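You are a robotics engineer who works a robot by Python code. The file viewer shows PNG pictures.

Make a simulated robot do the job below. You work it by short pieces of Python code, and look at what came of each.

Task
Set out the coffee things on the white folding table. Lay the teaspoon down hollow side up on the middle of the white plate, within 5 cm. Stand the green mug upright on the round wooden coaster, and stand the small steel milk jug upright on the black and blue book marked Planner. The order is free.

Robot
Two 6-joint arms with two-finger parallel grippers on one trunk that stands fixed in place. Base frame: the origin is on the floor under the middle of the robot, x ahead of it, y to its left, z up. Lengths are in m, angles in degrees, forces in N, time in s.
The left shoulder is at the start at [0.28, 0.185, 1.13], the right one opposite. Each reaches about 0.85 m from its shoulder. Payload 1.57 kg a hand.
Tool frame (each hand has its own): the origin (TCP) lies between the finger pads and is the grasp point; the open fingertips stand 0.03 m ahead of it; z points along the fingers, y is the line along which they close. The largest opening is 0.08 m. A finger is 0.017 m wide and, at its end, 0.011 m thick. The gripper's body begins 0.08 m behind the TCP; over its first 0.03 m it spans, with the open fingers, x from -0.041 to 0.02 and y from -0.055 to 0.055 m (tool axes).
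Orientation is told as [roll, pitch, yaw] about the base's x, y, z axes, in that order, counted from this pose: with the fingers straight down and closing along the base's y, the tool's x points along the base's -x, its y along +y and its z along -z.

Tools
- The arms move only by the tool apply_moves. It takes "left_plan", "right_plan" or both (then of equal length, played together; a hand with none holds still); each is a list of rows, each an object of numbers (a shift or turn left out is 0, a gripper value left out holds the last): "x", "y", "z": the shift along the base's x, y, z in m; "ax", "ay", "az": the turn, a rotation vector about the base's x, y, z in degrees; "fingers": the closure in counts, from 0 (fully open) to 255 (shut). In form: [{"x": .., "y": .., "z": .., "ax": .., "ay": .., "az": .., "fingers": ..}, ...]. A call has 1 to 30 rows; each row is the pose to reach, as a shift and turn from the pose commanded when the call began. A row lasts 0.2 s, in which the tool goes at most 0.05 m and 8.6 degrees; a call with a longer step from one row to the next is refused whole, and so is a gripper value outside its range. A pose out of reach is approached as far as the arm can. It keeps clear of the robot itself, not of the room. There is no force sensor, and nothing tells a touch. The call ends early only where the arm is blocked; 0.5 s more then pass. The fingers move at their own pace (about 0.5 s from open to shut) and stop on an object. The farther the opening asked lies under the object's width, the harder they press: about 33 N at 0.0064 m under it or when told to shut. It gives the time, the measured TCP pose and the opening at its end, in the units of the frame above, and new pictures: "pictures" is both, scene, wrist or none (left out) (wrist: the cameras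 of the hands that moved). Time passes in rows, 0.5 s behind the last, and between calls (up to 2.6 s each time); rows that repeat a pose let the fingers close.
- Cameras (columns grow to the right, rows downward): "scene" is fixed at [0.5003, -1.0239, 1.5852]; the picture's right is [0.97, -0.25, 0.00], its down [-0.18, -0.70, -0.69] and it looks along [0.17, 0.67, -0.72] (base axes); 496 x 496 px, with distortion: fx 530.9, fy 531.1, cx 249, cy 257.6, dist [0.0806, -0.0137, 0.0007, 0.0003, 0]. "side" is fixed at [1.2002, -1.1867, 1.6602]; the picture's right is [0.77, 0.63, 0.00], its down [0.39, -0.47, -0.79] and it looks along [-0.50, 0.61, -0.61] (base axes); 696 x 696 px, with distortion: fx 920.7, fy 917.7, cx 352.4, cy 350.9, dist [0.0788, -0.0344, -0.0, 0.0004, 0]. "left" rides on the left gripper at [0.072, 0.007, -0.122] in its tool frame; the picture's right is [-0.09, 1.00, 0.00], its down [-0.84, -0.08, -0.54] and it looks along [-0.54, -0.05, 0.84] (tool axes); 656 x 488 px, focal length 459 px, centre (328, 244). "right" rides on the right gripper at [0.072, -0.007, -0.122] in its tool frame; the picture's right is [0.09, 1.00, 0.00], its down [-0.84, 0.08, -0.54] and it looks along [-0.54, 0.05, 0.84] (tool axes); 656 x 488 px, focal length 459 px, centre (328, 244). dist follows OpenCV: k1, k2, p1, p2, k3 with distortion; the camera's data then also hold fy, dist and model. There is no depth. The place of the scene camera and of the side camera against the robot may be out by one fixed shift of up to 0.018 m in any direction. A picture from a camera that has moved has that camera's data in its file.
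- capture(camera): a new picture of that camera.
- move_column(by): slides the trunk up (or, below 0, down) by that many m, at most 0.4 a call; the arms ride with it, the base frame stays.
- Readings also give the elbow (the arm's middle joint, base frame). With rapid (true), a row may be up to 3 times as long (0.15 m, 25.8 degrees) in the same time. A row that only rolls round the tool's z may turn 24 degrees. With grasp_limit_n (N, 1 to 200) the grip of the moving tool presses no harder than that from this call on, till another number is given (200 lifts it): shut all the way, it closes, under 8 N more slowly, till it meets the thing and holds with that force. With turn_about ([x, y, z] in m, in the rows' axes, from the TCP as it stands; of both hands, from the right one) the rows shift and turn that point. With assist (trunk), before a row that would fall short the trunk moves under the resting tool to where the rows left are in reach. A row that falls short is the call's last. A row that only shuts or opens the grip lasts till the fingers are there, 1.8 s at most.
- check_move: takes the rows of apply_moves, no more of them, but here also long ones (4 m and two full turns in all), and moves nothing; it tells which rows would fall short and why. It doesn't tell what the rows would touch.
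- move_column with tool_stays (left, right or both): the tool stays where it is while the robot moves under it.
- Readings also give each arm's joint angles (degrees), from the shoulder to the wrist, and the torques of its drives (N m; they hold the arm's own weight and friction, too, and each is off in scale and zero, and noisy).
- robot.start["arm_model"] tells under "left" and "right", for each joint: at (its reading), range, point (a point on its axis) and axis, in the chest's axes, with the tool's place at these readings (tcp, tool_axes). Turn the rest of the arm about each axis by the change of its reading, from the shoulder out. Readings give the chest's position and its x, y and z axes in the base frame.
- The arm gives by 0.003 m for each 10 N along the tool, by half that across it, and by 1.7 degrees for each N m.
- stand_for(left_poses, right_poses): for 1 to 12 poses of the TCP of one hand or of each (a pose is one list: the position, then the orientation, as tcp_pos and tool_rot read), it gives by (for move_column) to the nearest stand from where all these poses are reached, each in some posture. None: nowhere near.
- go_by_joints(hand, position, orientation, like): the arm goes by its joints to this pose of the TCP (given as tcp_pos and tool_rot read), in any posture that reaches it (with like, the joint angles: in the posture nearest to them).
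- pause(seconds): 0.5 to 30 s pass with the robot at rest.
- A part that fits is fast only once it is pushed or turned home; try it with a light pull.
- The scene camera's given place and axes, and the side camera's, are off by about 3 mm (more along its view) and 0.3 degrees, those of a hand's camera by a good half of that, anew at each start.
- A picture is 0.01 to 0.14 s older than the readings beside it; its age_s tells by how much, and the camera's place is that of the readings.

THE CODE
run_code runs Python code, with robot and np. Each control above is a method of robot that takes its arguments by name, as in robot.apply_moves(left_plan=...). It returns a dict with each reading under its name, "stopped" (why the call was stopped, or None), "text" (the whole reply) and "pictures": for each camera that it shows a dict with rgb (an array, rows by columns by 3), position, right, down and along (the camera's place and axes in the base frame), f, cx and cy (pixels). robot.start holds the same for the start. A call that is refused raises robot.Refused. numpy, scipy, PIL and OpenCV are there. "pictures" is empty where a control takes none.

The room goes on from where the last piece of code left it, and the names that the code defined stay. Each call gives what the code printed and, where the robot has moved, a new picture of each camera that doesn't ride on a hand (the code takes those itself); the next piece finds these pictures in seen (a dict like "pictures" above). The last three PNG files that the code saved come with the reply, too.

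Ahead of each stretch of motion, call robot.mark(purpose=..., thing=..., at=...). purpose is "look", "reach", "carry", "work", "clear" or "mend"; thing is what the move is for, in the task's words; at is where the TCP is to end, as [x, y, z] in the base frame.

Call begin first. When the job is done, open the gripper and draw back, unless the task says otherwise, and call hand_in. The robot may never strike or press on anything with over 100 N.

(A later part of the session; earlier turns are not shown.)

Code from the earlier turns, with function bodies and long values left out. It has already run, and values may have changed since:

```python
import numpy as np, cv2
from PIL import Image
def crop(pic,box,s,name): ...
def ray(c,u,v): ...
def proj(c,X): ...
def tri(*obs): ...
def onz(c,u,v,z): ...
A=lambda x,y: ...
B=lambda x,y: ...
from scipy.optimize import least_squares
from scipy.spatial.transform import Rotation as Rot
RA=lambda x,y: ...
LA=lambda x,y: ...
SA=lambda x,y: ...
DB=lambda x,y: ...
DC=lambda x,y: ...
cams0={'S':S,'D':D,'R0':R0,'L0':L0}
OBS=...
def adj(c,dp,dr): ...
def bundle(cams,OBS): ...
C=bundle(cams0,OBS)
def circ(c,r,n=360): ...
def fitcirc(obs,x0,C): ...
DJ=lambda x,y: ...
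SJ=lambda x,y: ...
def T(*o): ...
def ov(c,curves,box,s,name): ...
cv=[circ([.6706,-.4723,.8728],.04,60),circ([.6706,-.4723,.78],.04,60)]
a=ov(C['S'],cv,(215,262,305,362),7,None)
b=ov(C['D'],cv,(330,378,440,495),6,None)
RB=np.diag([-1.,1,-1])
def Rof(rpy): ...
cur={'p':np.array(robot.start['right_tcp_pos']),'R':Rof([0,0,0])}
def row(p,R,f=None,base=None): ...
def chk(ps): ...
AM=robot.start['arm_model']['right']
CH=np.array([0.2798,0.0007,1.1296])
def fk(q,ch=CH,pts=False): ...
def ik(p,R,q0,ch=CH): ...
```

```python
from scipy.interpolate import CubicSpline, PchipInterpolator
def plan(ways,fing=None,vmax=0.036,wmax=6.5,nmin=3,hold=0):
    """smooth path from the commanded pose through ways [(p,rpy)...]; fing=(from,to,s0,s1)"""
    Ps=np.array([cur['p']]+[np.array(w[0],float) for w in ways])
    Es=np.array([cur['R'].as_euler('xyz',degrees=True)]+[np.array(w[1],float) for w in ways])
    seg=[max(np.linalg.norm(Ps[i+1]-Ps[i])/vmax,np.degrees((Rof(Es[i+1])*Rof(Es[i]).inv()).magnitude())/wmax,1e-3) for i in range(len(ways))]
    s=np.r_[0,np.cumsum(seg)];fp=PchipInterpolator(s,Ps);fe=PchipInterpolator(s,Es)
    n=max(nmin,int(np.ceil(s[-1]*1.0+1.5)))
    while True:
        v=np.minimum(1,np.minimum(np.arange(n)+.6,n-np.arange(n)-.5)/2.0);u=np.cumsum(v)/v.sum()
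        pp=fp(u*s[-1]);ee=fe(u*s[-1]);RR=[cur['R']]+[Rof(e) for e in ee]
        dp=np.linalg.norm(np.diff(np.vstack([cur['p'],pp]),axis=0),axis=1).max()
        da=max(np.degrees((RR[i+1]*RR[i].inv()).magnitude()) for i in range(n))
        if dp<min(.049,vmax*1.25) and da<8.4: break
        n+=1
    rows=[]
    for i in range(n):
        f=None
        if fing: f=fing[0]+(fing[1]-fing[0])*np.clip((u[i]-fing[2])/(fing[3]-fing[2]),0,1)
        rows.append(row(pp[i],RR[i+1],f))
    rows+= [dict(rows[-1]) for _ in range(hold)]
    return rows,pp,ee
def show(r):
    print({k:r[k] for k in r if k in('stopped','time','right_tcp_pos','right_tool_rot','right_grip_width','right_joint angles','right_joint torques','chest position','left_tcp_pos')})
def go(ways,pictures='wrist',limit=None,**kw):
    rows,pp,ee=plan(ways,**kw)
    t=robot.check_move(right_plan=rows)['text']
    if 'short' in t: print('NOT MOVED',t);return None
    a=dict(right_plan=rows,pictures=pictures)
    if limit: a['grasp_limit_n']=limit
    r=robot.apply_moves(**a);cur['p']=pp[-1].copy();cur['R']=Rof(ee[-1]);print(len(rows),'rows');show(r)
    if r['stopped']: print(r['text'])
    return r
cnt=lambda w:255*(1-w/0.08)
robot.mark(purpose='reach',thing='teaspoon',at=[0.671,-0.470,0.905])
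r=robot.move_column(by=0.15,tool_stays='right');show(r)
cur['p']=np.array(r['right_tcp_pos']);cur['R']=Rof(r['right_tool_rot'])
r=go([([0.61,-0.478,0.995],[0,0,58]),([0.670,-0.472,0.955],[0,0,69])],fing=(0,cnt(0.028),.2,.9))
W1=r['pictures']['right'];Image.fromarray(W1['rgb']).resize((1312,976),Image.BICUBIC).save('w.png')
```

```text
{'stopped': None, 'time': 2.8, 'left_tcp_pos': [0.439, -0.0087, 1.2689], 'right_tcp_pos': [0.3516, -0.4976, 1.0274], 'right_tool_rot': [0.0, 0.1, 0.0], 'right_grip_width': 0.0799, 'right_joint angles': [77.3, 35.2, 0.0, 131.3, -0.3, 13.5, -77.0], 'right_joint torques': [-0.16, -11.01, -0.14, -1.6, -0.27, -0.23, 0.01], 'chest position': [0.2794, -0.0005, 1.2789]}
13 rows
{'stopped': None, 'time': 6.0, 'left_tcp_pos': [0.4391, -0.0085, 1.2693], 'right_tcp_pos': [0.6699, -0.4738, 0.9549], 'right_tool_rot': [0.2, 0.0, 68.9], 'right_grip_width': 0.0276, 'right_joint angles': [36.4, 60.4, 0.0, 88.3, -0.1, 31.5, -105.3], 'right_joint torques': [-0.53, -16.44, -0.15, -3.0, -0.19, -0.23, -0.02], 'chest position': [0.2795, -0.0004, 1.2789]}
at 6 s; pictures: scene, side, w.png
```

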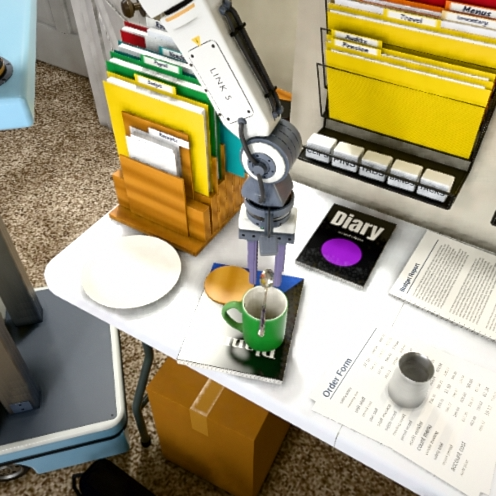

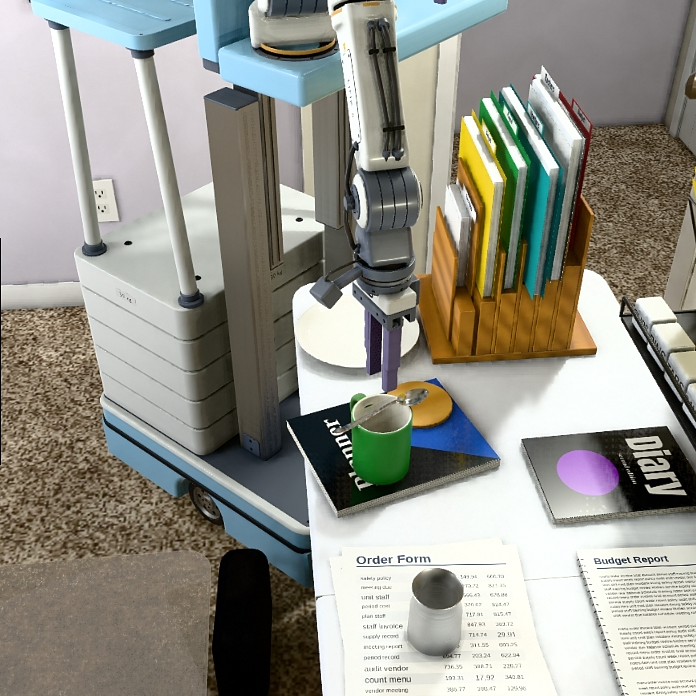

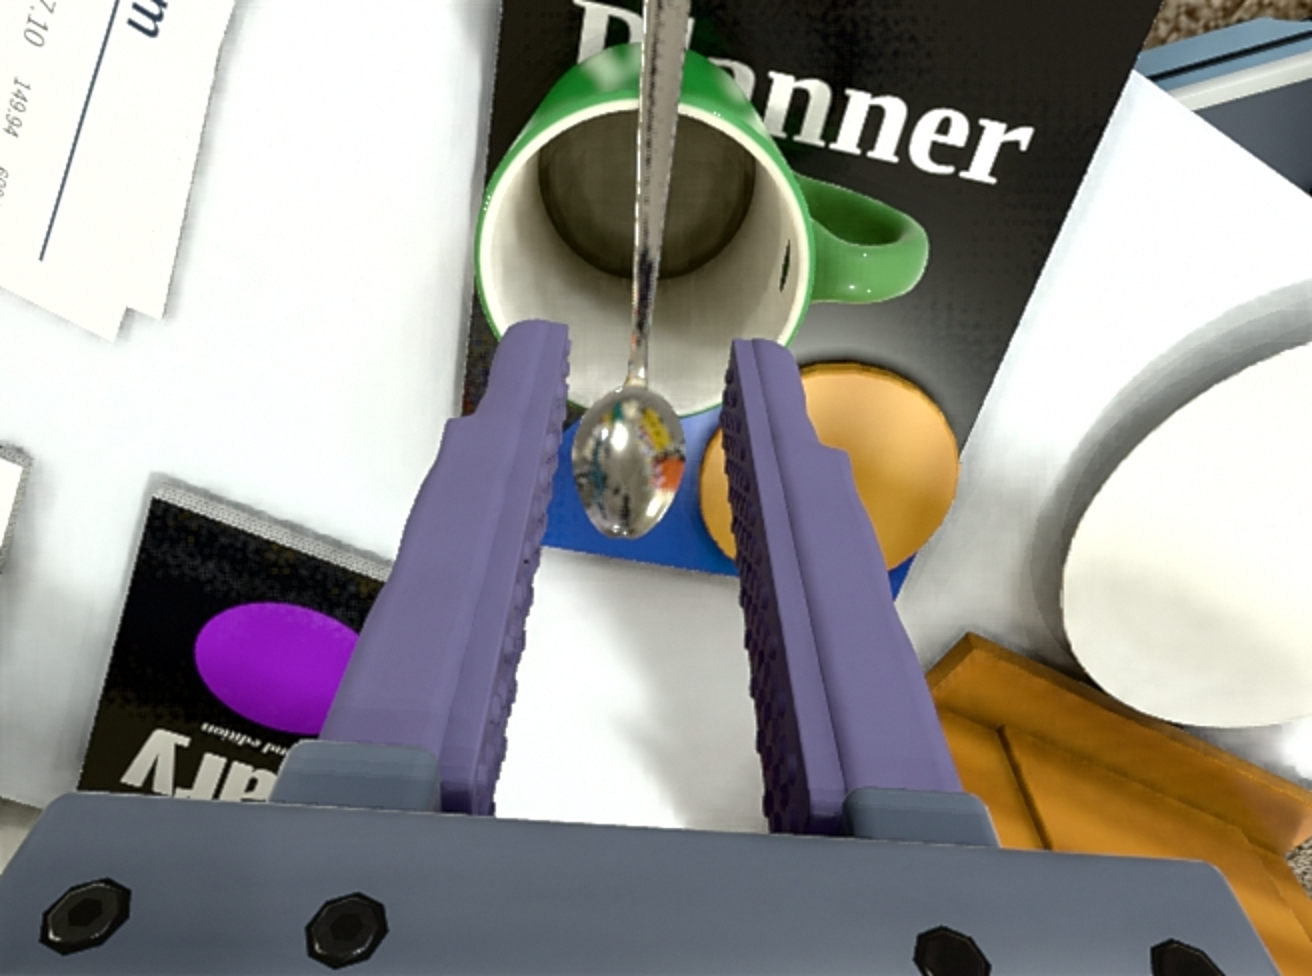

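```python
np.set_printoptions(precision=4,suppress=True,linewidth=160)
S1,D1=seen['scene'],seen['side']
WA=lambda x,y,n='W1':(n,x/2-.5,y/2-.5)
cams0['W1']=W1
OBS['org'].append(WA(971,636))
OBS['tip']=[SA(652,232),DB(634,203),WA(624,538)]
OBS['diary']=[SA(816,180),('D',521.5,438),WA(153,497)]
C=bundle(cams0,OBS)
mugobs=[SA(*p) for p in[(495,435),(768,435),(640,547),(600,334),(540,515),(730,512),(525,370),(735,368)]]+[DB(*p) for p in[(330,292),(570,298),(455,374),(440,215),(380,357),(530,352),(365,240)]]+[WA(*p) for p in[(483,255),(807,260),(600,103),(700,110),(510,167),(780,170),(495,315),(790,335),(700,410)]]
mug,e=fitcirc(mugobs,[.66,-.48,.88,.04],C);print('mug',mug,e)
def toolframe(r):
    return np.array(r['right_tcp_pos']),Rof(r['right_tool_rot']).as_matrix()@RB
p,M=toolframe(r);w=r['right_grip_width']/2
tips=np.array([p+M@np.array([sx*.0085,sy*(w+d),.03]) for sx in(1,-1) for sy in(1,-1) for d in (0,.011)])
print(proj(W1,tips)*2+1);print(proj(C['W1'],tips)*2+1)
for (x,y),z in [((666,0),.874),((658,120),.876),((648,250),.88),((637,375),.883),((624,538),.88)]:
    X=onz(C['W1'],*WA(x,y)[1:],z);print(X,M.T@(X-p))
C['D1']=dict(C['D']);C['D1']['rgb']=D1['rgb'];C['S1']=dict(C['S']);C['S1']['rgb']=S1['rgb']
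im=ov(C['D1'],[tips],(325,350,445,450),10,'a.png')
ov(C['S1'],[tips],(230,250,310,345),10,'b.png');
```

```text
shift [-0.0146 -0.0666  0.0631] cost 1567.0654043161508
bl [ 0.6215 -0.2782  0.7859] [array([-1.8,  1.5]), array([ 1.4, -0.2]), array([-0.3,  0.4])]
br [ 0.7974 -0.3932  0.802 ] [array([0. , 0.1]), array([ 0.1, -0.1])]
nr [ 0.6713 -0.5967  0.7865] [array([-4.2, -3.1]), array([1.8, 2.2]), array([-2.2, -0.1])]
nl [ 0.5017 -0.506   0.7952] [array([ 2. , -0.8]), array([-0.7, -0.5]), array([ 0. , -0.7])]
apex [ 0.6705 -0.4491  0.7682] [array([-0.,  0.]), array([ 0., -0.])]
org [ 0.5889 -0.2387  0.7865] [array([ 1.1, -1.4]), array([-0.2,  0.2]), array([-1.3,  2.8]), array([-0.4,  0.1])]
co [ 0.6378 -0.3505  0.7893] [array([-2.2,  0.8]), array([1.6, 0.4]), array([-0.5,  0.4])]
Pfoot [ 0.6724 -0.5509  0.7873] [array([-3.7, -1.7]), array([0.4, 2.3]), array([-0.6,  1. ])]
tip [ 0.6908 -0.3989  0.8896] [array([-11.6,  -5. ]), array([ 8.1, -7.1]), array([-2., -5.])]
diary [ 0.8177 -0.4166  0.8621] [array([22.9,  5.5]), array([-12.9,   4.4]), array([3.1, 6.6])]
mug [ 0.6693 -0.4791  0.8799  0.0402] [ -8.6  15.7  13.7  -6.4   2.6  17.1 -11.9   9.5  11.7 -10.9   0.9   3.2   7.1  -7.7   8.5  -5.7   4.1 -28.7 -21.3 -18.6  -7.7   2.4  12.5  18.6]
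[[740.1808 326.1165]
 [801.6247 331.4724]
 [584.1598 312.5167]
 [521.2279 307.0311]
 [727.3311 410.9216]
 [785.5344 415.7199]
 [579.6336 398.7456]
 [520.0975 393.8376]]
[[706.255  226.1173]
 [775.1536 234.4777]
 [530.4234 204.7813]
 [459.1404 196.1317]
 [691.0836 326.031 ]
 [755.8727 333.4344]
 [525.9111 307.1569]
 [459.0194 299.5133]]
[ 0.6532 -0.5039  0.874 ] [0.0341 0.0044 0.0809]
[ 0.6598 -0.484   0.876 ] [0.0132 0.0055 0.0789]
[ 0.668  -0.4603  0.88  ] [-0.0119  0.0064  0.0749]
[ 0.6772 -0.4342  0.883 ] [-0.0396  0.0071  0.0719]
[ 0.6928 -0.389   0.88  ] [-0.0874  0.0089  0.0749]
at 6 s; pictures: a.png, b.png
```

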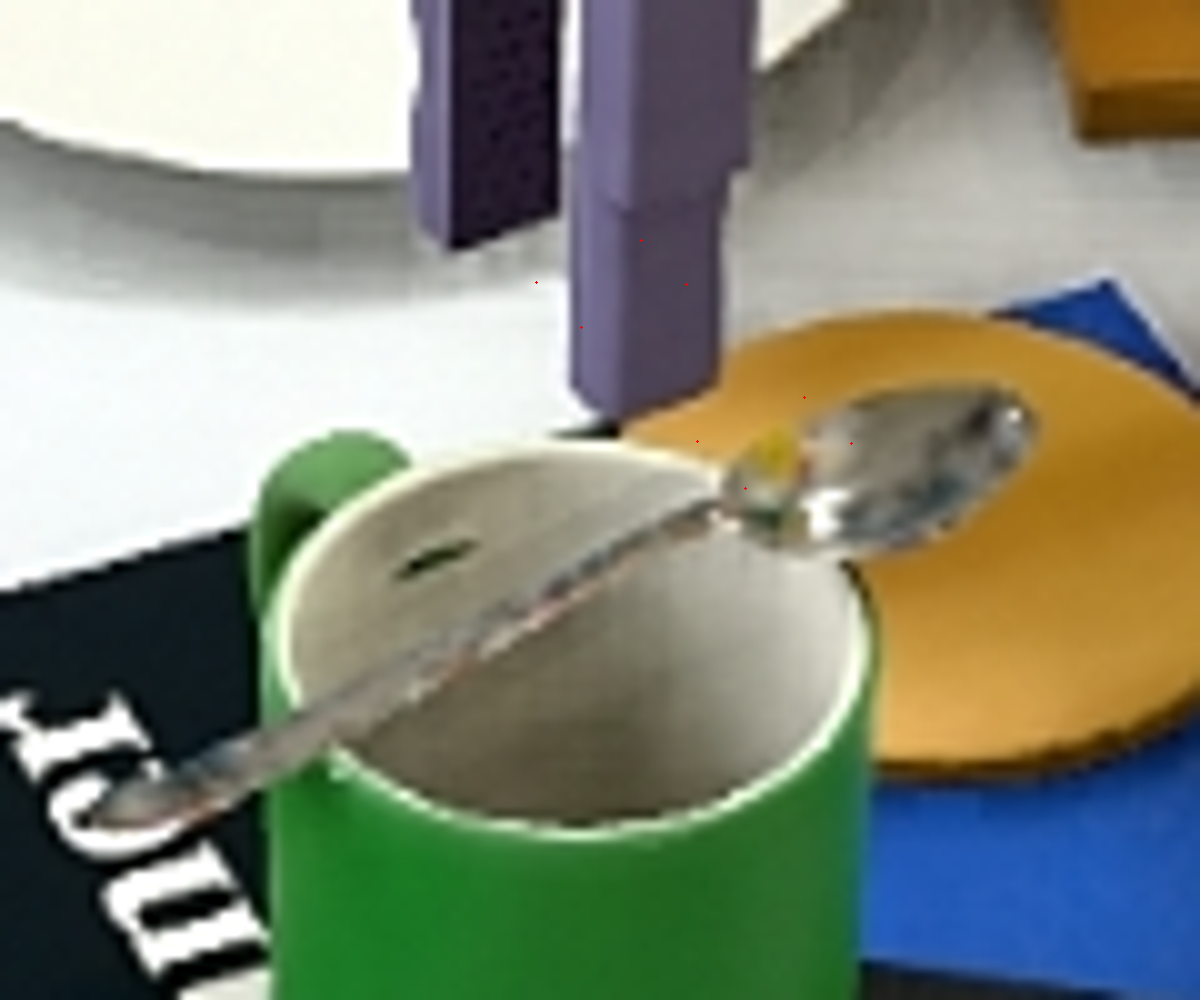

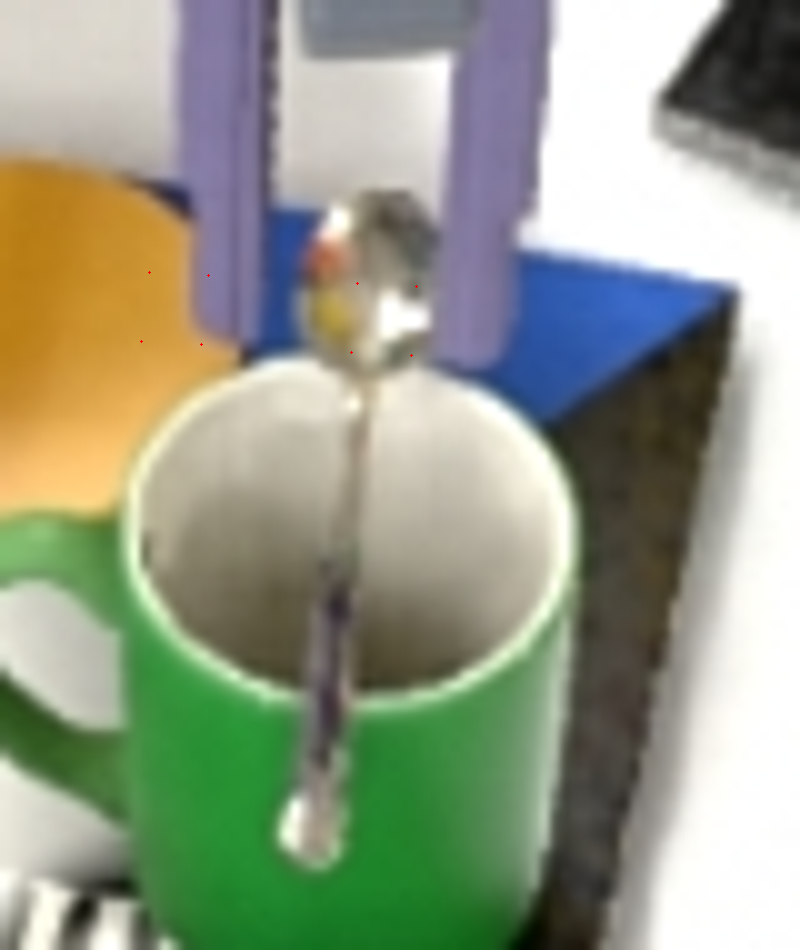

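```python
del OBS['diary']
DA=lambda x,y:('D',325+x/10-.5,350+y/10-.5)
SB=lambda x,y:('S',230+x/10-.5,250+y/10-.5)
OBS['diary']=[SA(816,180),('D',521.5,438)]
OBS['diary2']=[('D',554.5,518),WA(153,497)]
KN=[]
tp=lambda sx,sy,d:p+M@np.array([sx*.0085,sy*(w+d),.03])
KN+=[(tp(1,1,0),DA(452,251)),(tp(-1,1,0),DA(560,213)),(tp(1,-1,0),DA(572,388)),(tp(1,-1,.011),DA(615,424)),(tp(-1,-1,.011),DA(720,383))]
def bundle(cams,OBS,KN=KN):
    names=list(cams);pn=list(OBS)
    X0=np.array([tri(*[(cams[c],u,v) for c,u,v in OBS[p]])[0] for p in pn])
    def unpack(x):
        sh=x[:3];mt=x[3:9];out={}
        for i,n in enumerate(names):
            q=x[9+6*i:15+6*i];c=cams[n]
            if n in('S','D'): out[n]=adj(c,q[:3]+sh,q[3:])
            elif n=='L0': out[n]=adj(c,q[:3],q[3:])
            else:
                Mc=np.array([c['right'],c['down'],c['along']]).T
                out[n]=adj(c,q[:3]+Mc@mt[:3],q[3:]+Mc@mt[3:])
        return out,x[9+6*len(names):].reshape(-1,3)
    def res(x):
        cs,X=unpack(x);r=list(x[:3]/0.012)+list(x[3:6]/.0017)+list(x[6:9]/np.radians(.17))
        for i,n in enumerate(names):
            q=x[9+6*i:15+6*i];k=1 if n in('S','D') else (.6 if n=='L0' else .3)
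            r+=list(q[:3]/(0.003*k))+list(q[3:]/np.radians(.3*k))
        for p,Xp in zip(pn,X):
            for c,u,v in OBS[p]: r+=list((proj(cs[c],Xp)[0]-[u,v])/0.7)
        for Xp,(c,u,v) in KN: r+=list((proj(cs[c],Xp)[0]-[u,v])/1.2)
        return np.array(r)
    s=least_squares(res,np.r_[np.zeros(9+6*len(names)),X0.ravel()],x_scale=0.01,loss='soft_l1',f_scale=2)
    cs,X=unpack(s.x);print('shift',s.x[:3],'mount',s.x[3:9],'cost',s.cost)
    for p,Xp in zip(pn,X): print(p,Xp,[np.round(proj(cs[c],Xp)[0]-[u,v],1).tolist() for c,u,v in OBS[p]])
    print([np.round(proj(cs[c],Xp)[0]-[u,v],1).tolist() for Xp,(c,u,v) in KN])
    global MT;MT=s.x[3:9]
    return cs
C=bundle(cams0,OBS)
mug,e=fitcirc(mugobs,[.66,-.48,.88,.04],C);print('mug',mug,e)
print(proj(C['W1'],tips)*2+1)
Xs=[]
for (x,y),z in [((666,0),.874),((658,120),.876),((648,250),.88),((637,375),.883),((624,538),.88)]:
    X=onz(C['W1'],*WA(x,y)[1:],z);print(X,M.T@(X-p));Xs.append(X)
a=Xs[0];dd=(Xs[-1]-Xs[0]);dd[2]=0;dd/=np.linalg.norm(dd);nn=np.array([-dd[1],dd[0],0]);print('dir',np.degrees(np.arctan2(dd[1],dd[0])))
for q in [(85,815),(150,795),(240,762),(320,722),(400,680),(480,642),(560,597),(640,545),(700,513),(725,500),(1035,415)]:
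    o,d=ray(C['D'],*DA(*q)[1:]);X=o+d*((a-o)@nn)/(d@nn);print(q,X,round((X-mug[:3])@dd,4))
```

```text
shift [ 0.002   0.0065 -0.0068] mount [ 0.0002 -0.0011 -0.0013 -0.0016  0.0007  0.0028] cost 15.794907264663163
bl [ 0.6207 -0.271   0.7719] [[-0.0, -0.4], [0.1, 0.2], [-0.1, -0.1]]
br [ 0.7872 -0.3586  0.7721] [[-0.0, -0.1], [-0.0, 0.0]]
nr [ 0.6782 -0.5702  0.7727] [[-0.2, 0.1], [-0.0, 0.1], [0.1, 0.2]]
nl [ 0.5113 -0.4825  0.7717] [[0.3, -0.0], [0.8, -0.6], [-0.5, -0.5]]
apex [ 0.6586 -0.4251  0.7731] [[0.0, -0.0], [-0.0, 0.0]]
org [ 0.5893 -0.2338  0.769 ] [[0.6, 0.9], [-0.6, -0.6], [0.2, 1.2], [0.1, 1.2]]
co [ 0.6375 -0.3415  0.7773] [[-0.2, 0.3], [-1.5, -0.1], [0.7, 0.9]]
Pfoot [ 0.6783 -0.5252  0.7732] [[-0.0, -0.2], [-0.4, 0.3], [0.2, 0.2]]
tip [ 0.6972 -0.4058  0.8772] [[0.1, -0.3], [0.5, -0.5], [0.1, -0.4]]
diary [ 0.7885 -0.3032  0.7704] [[-0.0, -0.2], [-0.1, 0.1]]
diary2 [ 0.8967 -0.4043  0.7711] [[0.3, -0.3], [0.0, -0.2]]
[[-0.6, 0.3], [0.2, -0.1], [-1.2, -1.0], [-0.8, 0.4], [0.5, 0.1]]
mug [ 0.672  -0.4723  0.8688  0.0383] [-0.1  1.   1.6 -0.4  0.3  0.6 -0.5  1.1  0.   0.  -0.2  0.2 -0.5 -1.2 -0.9 -0.6 -0.2  0.1 -0.4 -0.2 -0.1 -0.7  0.6  0.8]
[[733.521  331.1779]
 [794.4055 336.2389]
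 [578.8793 318.3234]
 [516.4868 313.1371]
 [721.3493 414.8792]
 [779.0404 419.3973]
 [574.9142 403.411 ]
 [515.8716 398.7871]]
[ 0.6518 -0.526   0.874 ] [ 0.0552 -0.0022  0.0809]
[ 0.6593 -0.5054  0.876 ] [ 0.0333 -0.0018  0.0789]
[ 0.6686 -0.4808  0.88  ] [ 0.007  -0.0016  0.0749]
[ 0.6792 -0.4538  0.883 ] [-0.022  -0.0017  0.0719]
[ 0.6966 -0.4075  0.88  ] [-0.0714 -0.0014  0.0749]
dir 69.25985689802638
(85, 815) [ 0.6467 -0.5394  0.8704] -0.0718
(150, 795) [ 0.65   -0.5307  0.8695] -0.0625
(240, 762) [ 0.6546 -0.5186  0.8691] -0.0495
(320, 722) [ 0.6587 -0.5077  0.8706] -0.0378
(400, 680) [ 0.6629 -0.4967  0.8724] -0.0261
(480, 642) [ 0.6671 -0.4856  0.8736] -0.0143
(560, 597) [ 0.6713 -0.4745  0.876 ] -0.0024
(640, 545) [ 0.6755 -0.4634  0.8795] 0.0095
(700, 513) [ 0.6787 -0.455   0.881 ] 0.0185
(725, 500) [ 0.68   -0.4515  0.8816] 0.0223
(1035, 415) [ 0.697  -0.4066  0.8755] 0.0703
at 6 s; pictures: none, as the robot has not moved
```

```python
def rebase(r):
    cur['p']=np.array(r['right_tcp_pos'])
rebase(r)
robot.mark(purpose='reach',thing='teaspoon',at=[0.6732,-0.4694,0.9005])
r=go([([0.6732,-0.4694,0.9005],[0,0,69.2])],vmax=0.02,pictures='wrist')
W2=r['pictures']['right']
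print(np.array(r['right_tcp_pos'])-cur['p'])
Image.fromarray(W2['rgb']).resize((1312,976),Image.BICUBIC).save('w.png')
d=robot.capture(camera='side')['pictures']['side'];crop(d,(325,350,445,450),9,'a.png')
```

```text
5 rows
{'stopped': None, 'time': 7.5, 'left_tcp_pos': [0.4391, -0.0085, 1.2693], 'right_tcp_pos': [0.672, -0.4668, 0.8994], 'right_tool_rot': [0.0, -0.2, 69.3], 'right_grip_width': 0.0276, 'right_joint angles': [35.8, 68.3, 0.0, 84.5, 0.2, 27.3, -105.3], 'right_joint torques': [-0.13, -16.95, -0.18, -3.01, -0.35, -0.11, 0.06], 'chest position': [0.2795, -0.0004, 1.2789]}
[-0.0012  0.0026 -0.0011]
at 8 s; pictures: scene, side, w.png, a.png
```

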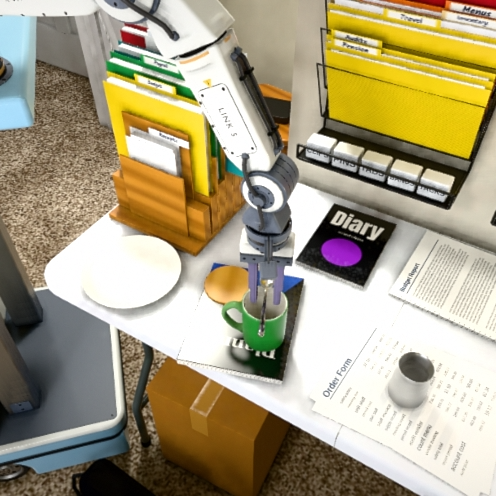

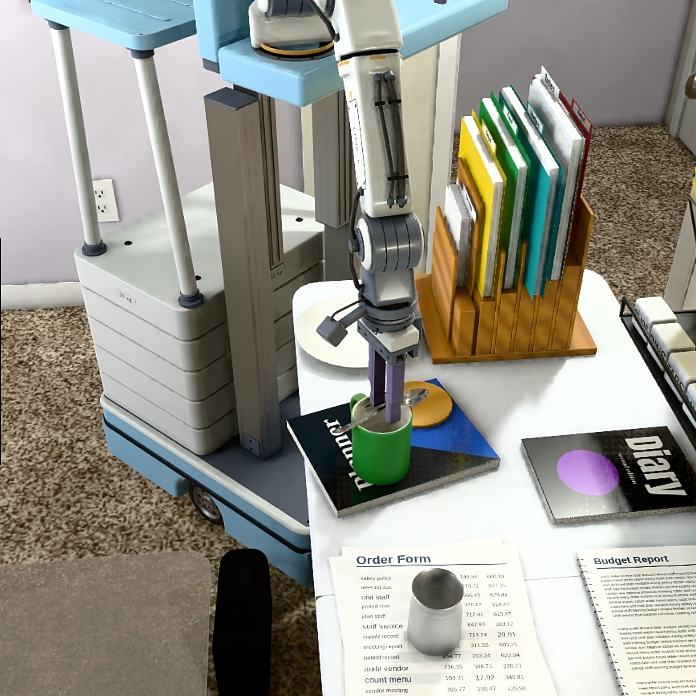

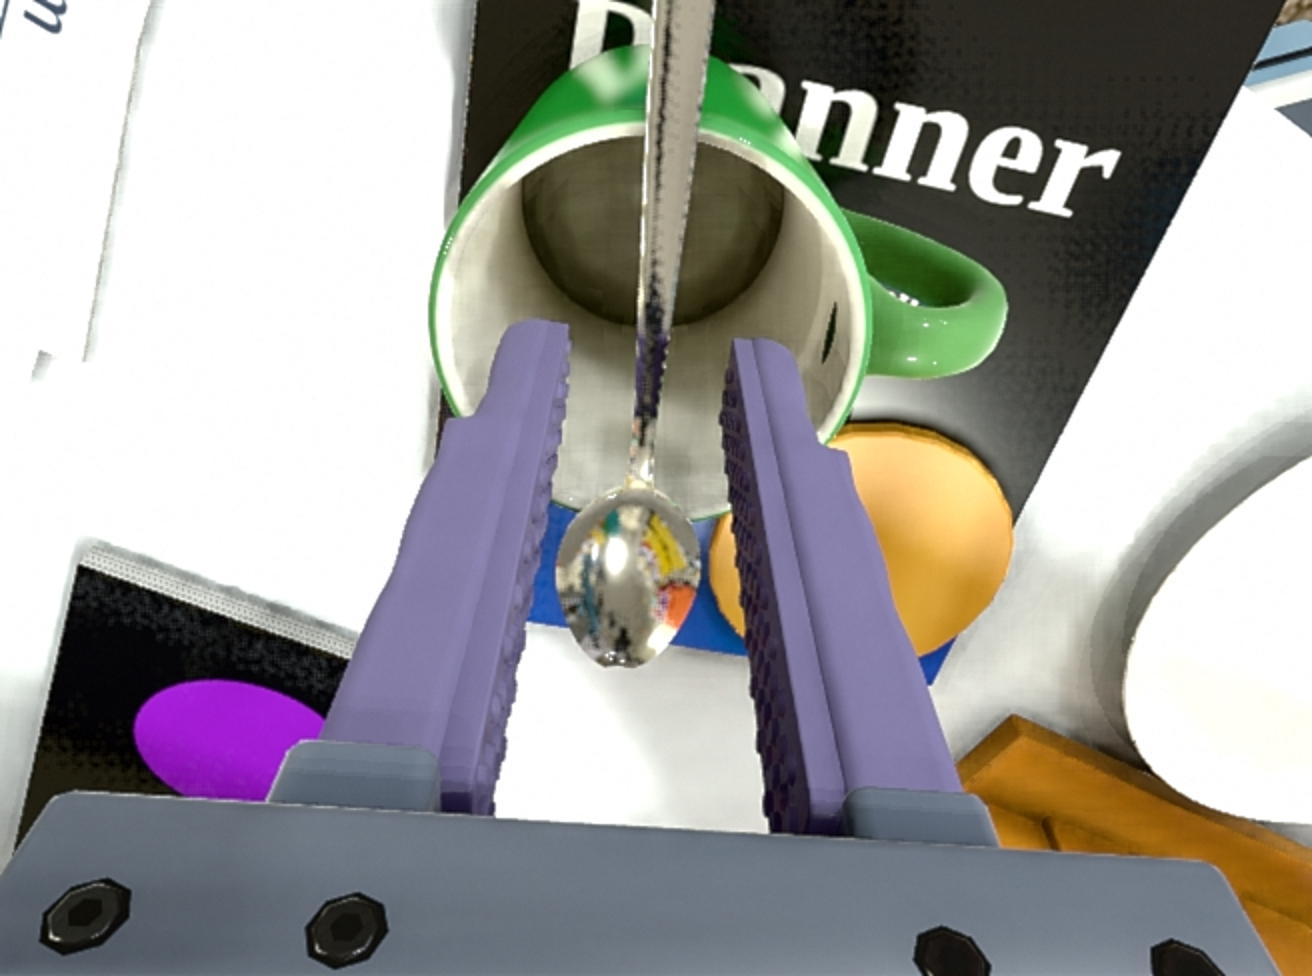

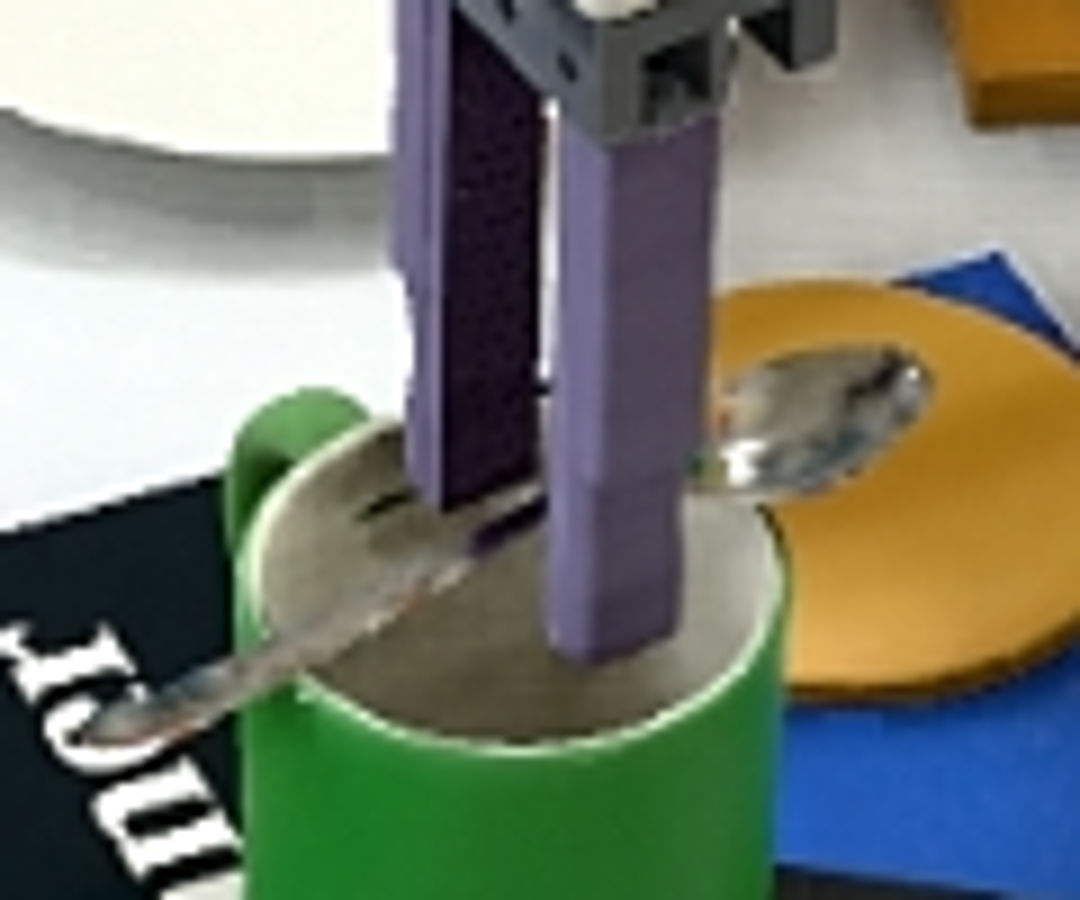

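```python
cur['p']=np.array([0.6733,-0.4676,0.9006])
r=robot.apply_moves(right_plan=[{'fingers':255}],grasp_limit_n=15,pictures='wrist');show(r)
W3=r['pictures']['right'];Image.fromarray(W3['rgb']).resize((1312,976),Image.BICUBIC).save('w.png')
plateobs=[DC(*p) for p in[(56,240),(270,119),(488,245),(280,376),(430,333),(130,150),(420,158)]]+[LA(*p) for p in[(540,231),(750,172),(875,20),(330,195)]]+[('R0',477,195),('R0',605,96),('R0',570,291)]+[('S',81,275),('S',181,265),('S',135,235),('S',125,307)]+[WA(1063,590),WA(1150,708),WA(1250,727),WA(1130,450),WA(1300,345)]
plate,e=fitcirc(plateobs,[.45,-.25,.79,.09],C);print(plate,e)
coobs=[SA(*p) for p in[(266,325),(425,212),(567,320),(380,440),(300,400),(310,250),(530,245)]]+[DB(*p) for p in[(590,163),(730,255),(610,347),(690,320),(500,185),(690,195)]]+[LA(*p) for p in[(115,525),(270,390),(550,620),(400,748),(220,695),(450,450)]]+[RA(*p) for p in [(720,540),(880,660),(920,400),(780,632)]]+[WA(958,460),WA(850,370),WA(700,485),WA(925,548)]
co,e=fitcirc(coobs,[.63,-.34,.79,.04],C);print(co,e)
```

```text
{'stopped': None, 'time': 9.8, 'left_tcp_pos': [0.4391, -0.0085, 1.2693], 'right_tcp_pos': [0.672, -0.467, 0.8995], 'right_tool_rot': [0.0, -0.3, 69.3], 'right_grip_width': 0.0052, 'right_joint angles': [35.8, 68.3, 0.0, 84.4, 0.3, 27.4, -105.4], 'right_joint torques': [-0.2, -17.02, -0.21, -2.91, -0.3, -0.2, 0.04], 'chest position': [0.2795, -0.0004, 1.2789]}
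[ 0.4556 -0.2545  0.7796  0.0987] [ 0.  -0.9  0.1  1.9  0.1 -0.5 -3.  -0.3  0.4  0.1 -0.1 -1.4  1.1  2.4  0.3  0.3 -1.9  0.7 -2.2 -1.1  5.4 -0.8 -0.5]
[ 0.6376 -0.3408  0.7794  0.05  ] [-0.4 -0.9 -0.3  1.1 -0.2 -1.6  0.6 -0.2 -0.6  1.6 -0.6 -1.  -1.2 -0.1  1.3 -0.4  0.7  2.3  1.5 -1.5  1.7 -0.9 -1.6  0.1 -1.4 -1.   3.1]
at 10 s; pictures: scene, side, w.png
```

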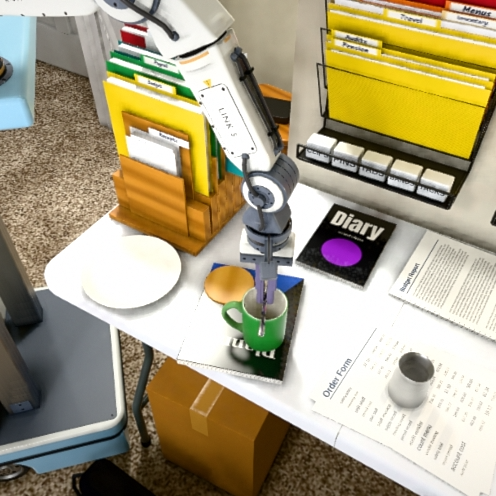

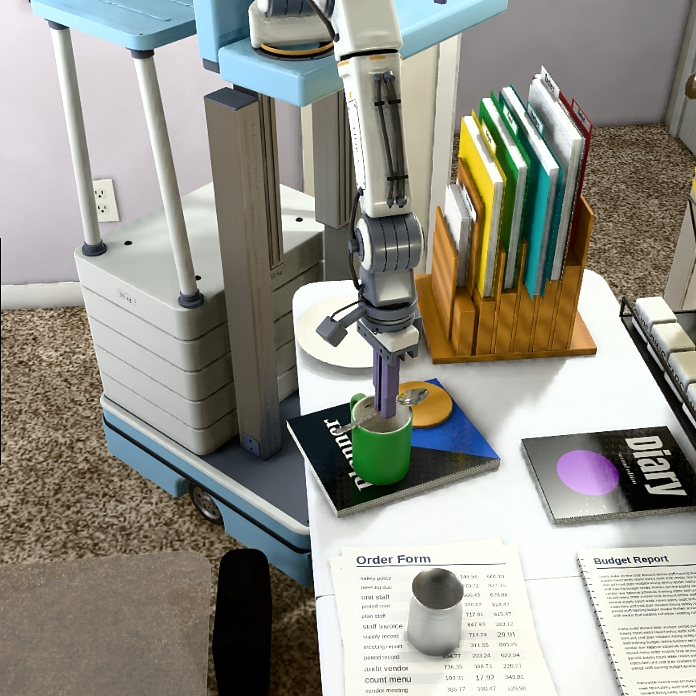

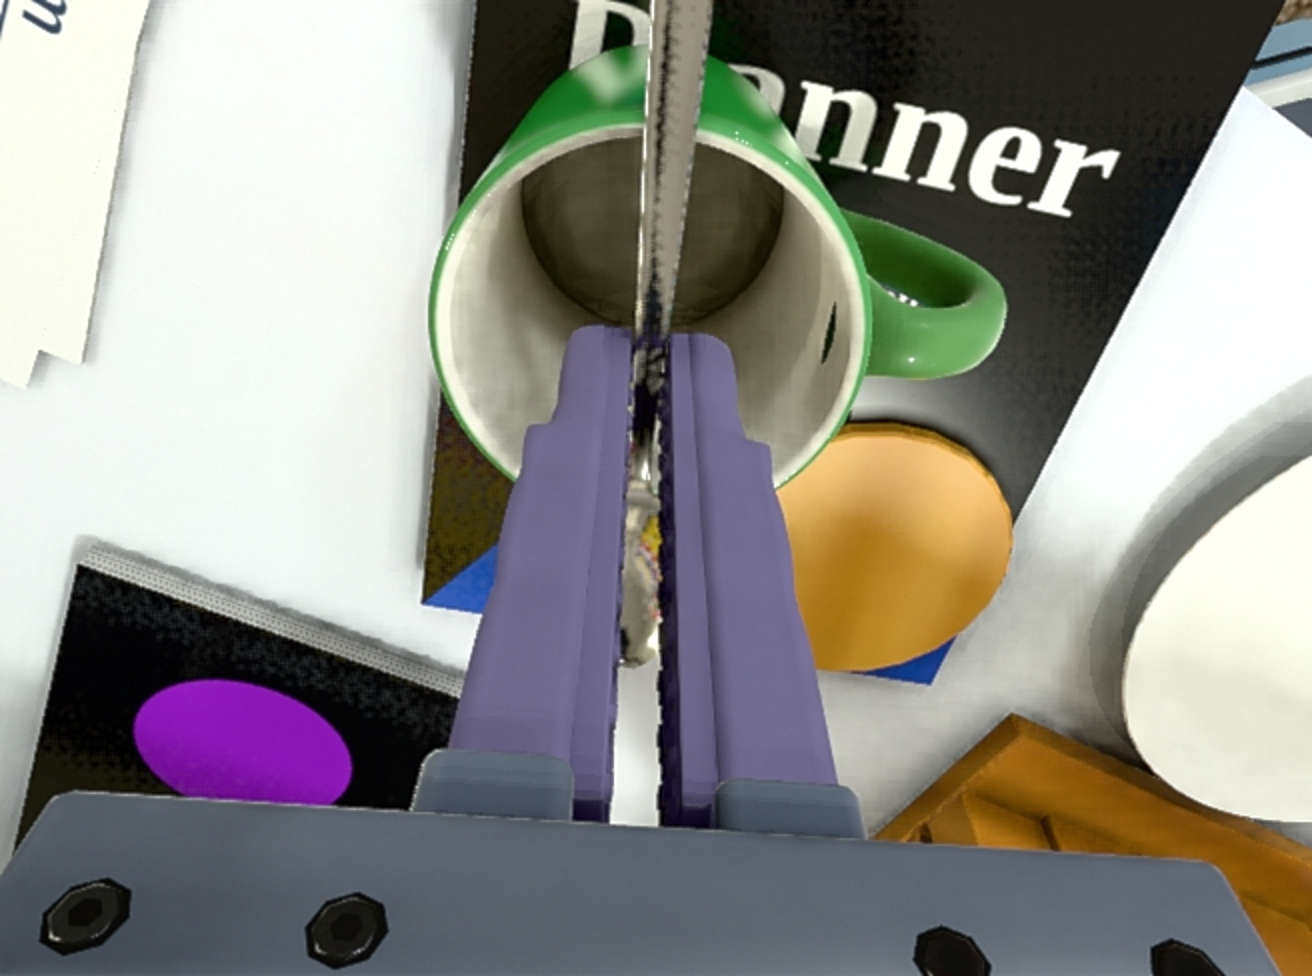

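```python
def two(boxS,boxD,name,H=800,S_=None,D_=None):
    S_=S_ or robot.capture(camera='scene')['pictures']['scene'];D_=D_ or robot.capture(camera='side')['pictures']['side']
    ims=[]
    for c,b in((S_,boxS),(D_,boxD)):
        im=Image.fromarray(c['rgb']).crop(b);ims.append(np.array(im.resize((int(im.width*H/im.height),H),Image.BICUBIC)))
    Image.fromarray(np.hstack(ims)).save(name);return S_,D_
two((235,255,300,345),(325,360,445,450),'a.png',H=720);
```

```text
at 10 s; pictures: a.png
```

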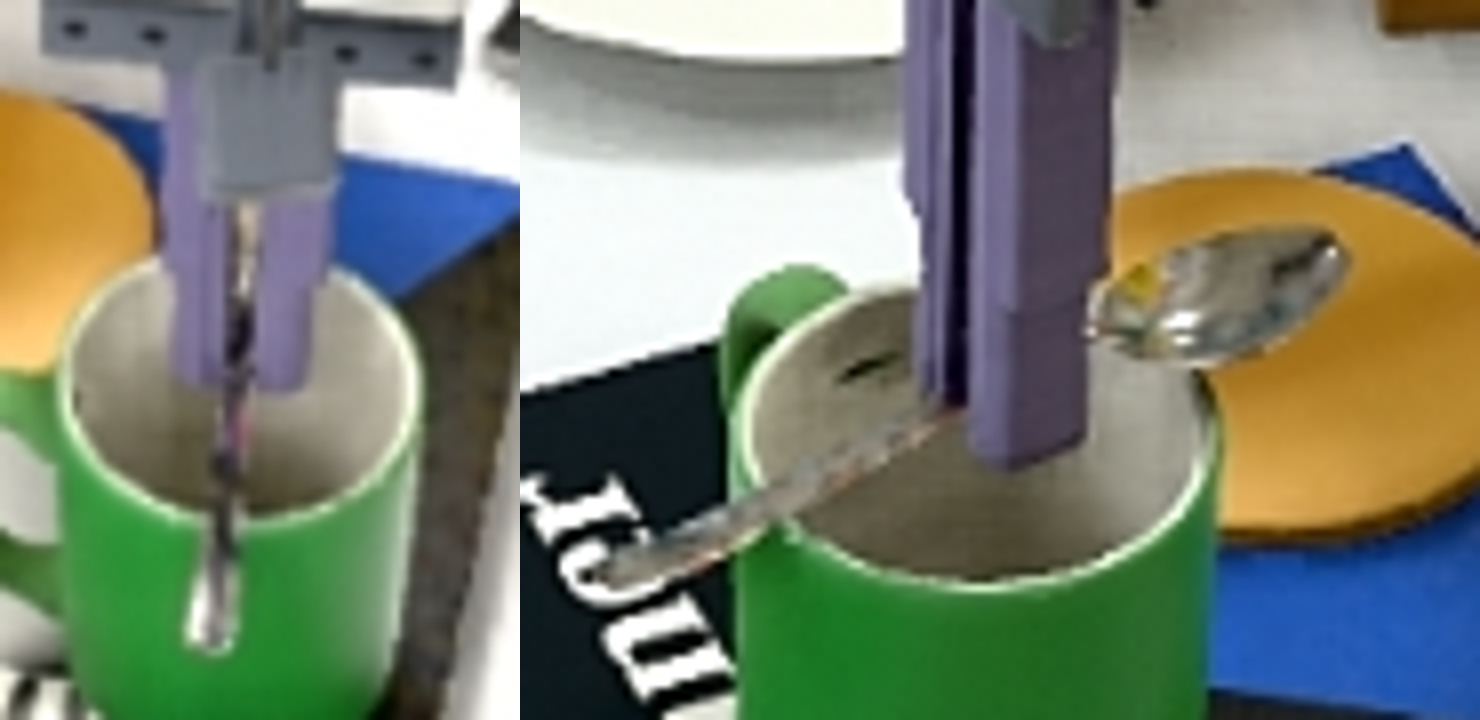

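```python
robot.mark(purpose='carry',thing='teaspoon',at=[0.457,-0.250,0.801])
r=go([([0.668,-0.462,0.935],[0,0,69.2]),([0.575,-0.365,0.93],[0,0,69.2]),([0.475,-0.270,0.865],[0,0,69.2]),([0.457,-0.250,0.83],[0,0,69.2]),([0.457,-0.250,0.808],[0,0,69.2])],vmax=0.03)
if r:
    W4=r['pictures']['right'];Image.fromarray(W4['rgb']).resize((1312,976),Image.BICUBIC).save('w.png')
    S4,D4=two((75,215,190,320),(290,270,425,385),'a.png',H=640)
```

```text
15 rows
{'stopped': None, 'time': 13.4, 'left_tcp_pos': [0.4391, -0.0085, 1.2693], 'right_tcp_pos': [0.4552, -0.251, 0.8088], 'right_tool_rot': [0.0, -0.2, 69.3], 'right_grip_width': 0.0052, 'right_joint angles': [20.7, 82.0, 0.0, 134.1, -0.2, -36.0, -89.8], 'right_joint torques': [0.27, -11.37, -0.1, 2.85, -0.27, -0.15, -0.02], 'chest position': [0.2795, -0.0004, 1.2789]}
at 13 s; pictures: scene, side, w.png, a.png
```

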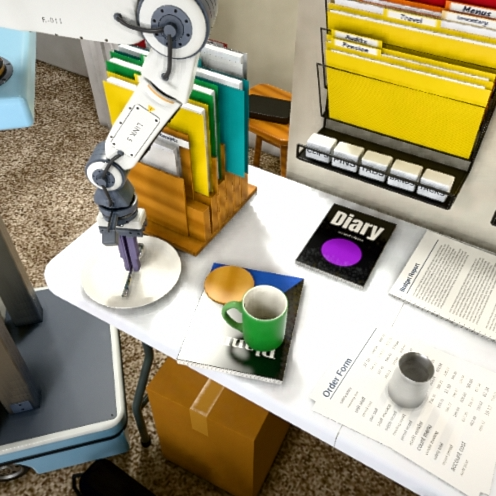

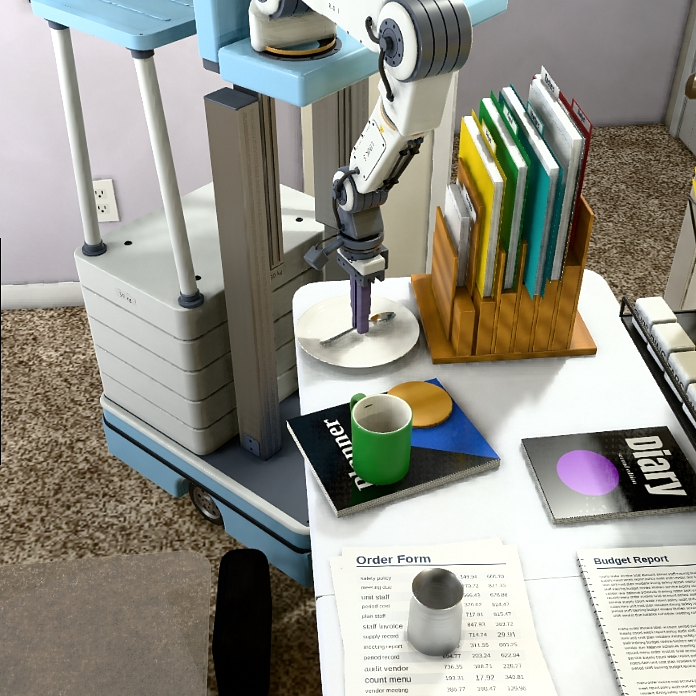

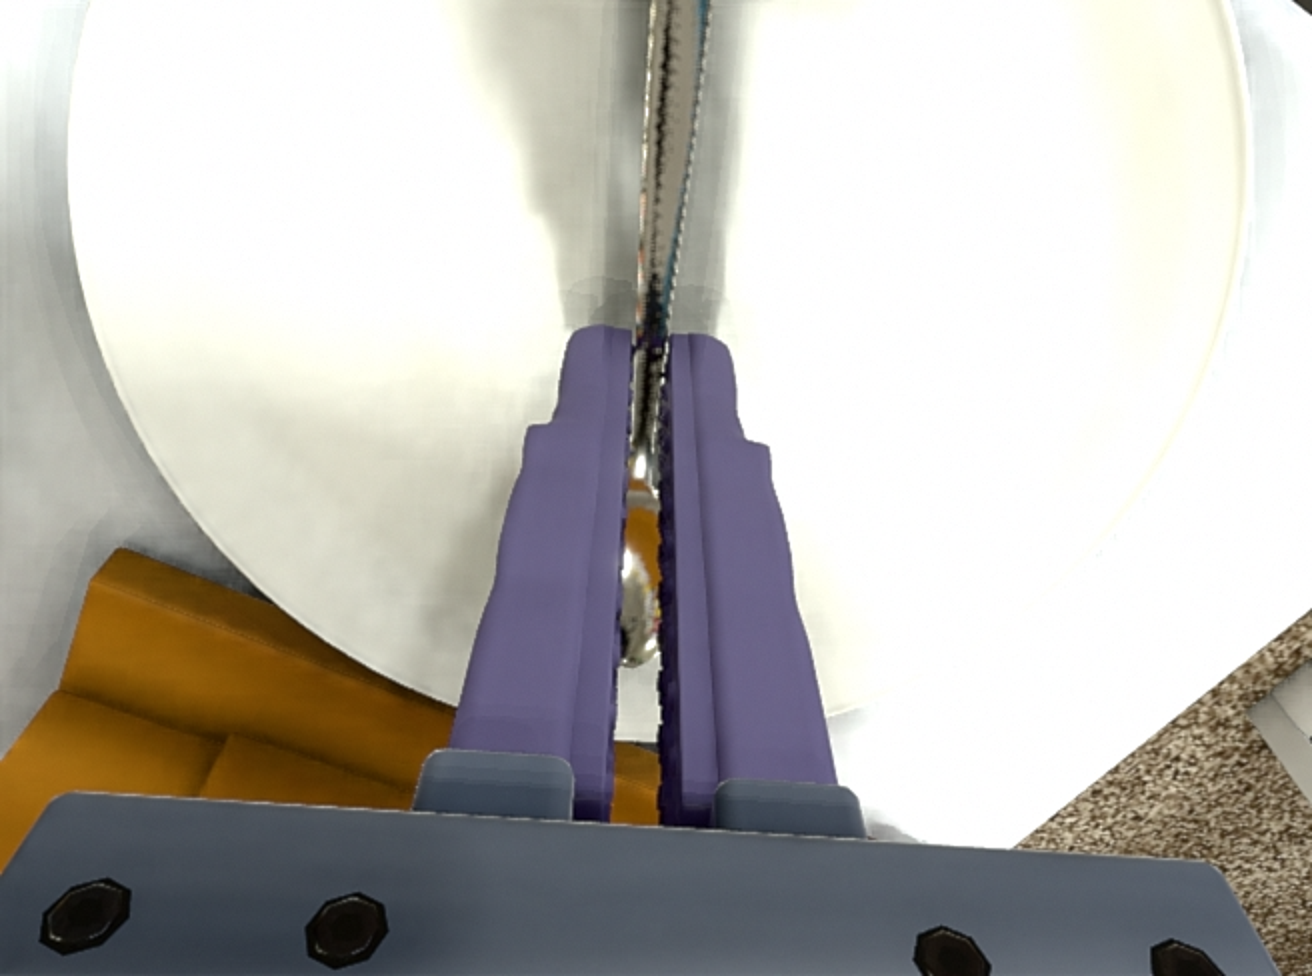

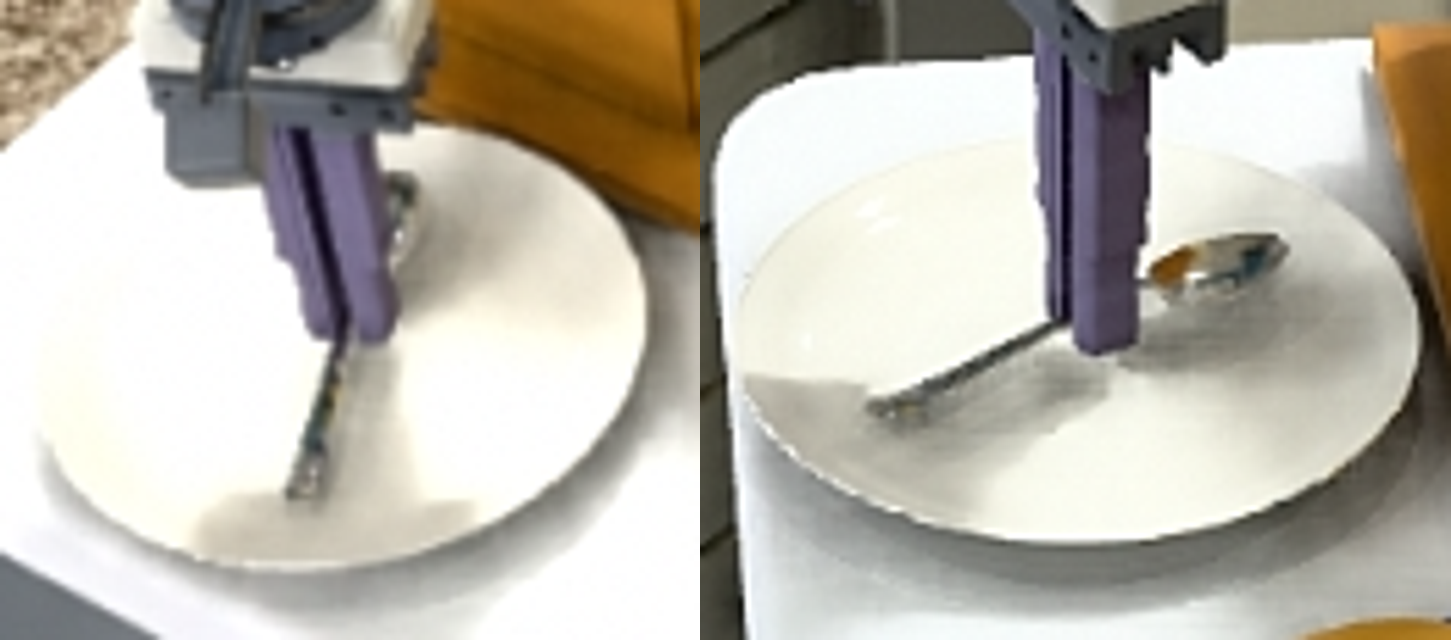

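```python
r=go([([0.457,-0.250,0.799],[0,0,69.2])],nmin=2,vmax=0.01)
W5=r['pictures']['right']
def cmp(a,b,box,s,name):
    Image.fromarray(np.hstack([np.array(Image.fromarray(c['rgb']).crop(box).resize((int((box[2]-box[0])*s),int((box[3]-box[1])*s)),Image.BICUBIC)) for c in (a,b)])).save(name)
cmp(W4,W5,(250,0,410,350),3,'w.png')
S5,D5=two((75,215,190,320),(290,270,425,385),'a.png',H=640)
```

```text
3 rows
{'stopped': None, 'time': 14.3, 'left_tcp_pos': [0.4391, -0.0085, 1.2693], 'right_tcp_pos': [0.4567, -0.2493, 0.8008], 'right_tool_rot': [0.0, -0.2, 69.3], 'right_grip_width': 0.0052, 'right_joint angles': [20.5, 83.5, 0.0, 132.6, -0.2, -36.1, -89.6], 'right_joint torques': [0.23, -11.25, -0.19, 3.03, -0.25, -0.2, -0.02], 'chest position': [0.2795, -0.0004, 1.2789]}
at 14 s; pictures: scene, side, w.png, a.png
```

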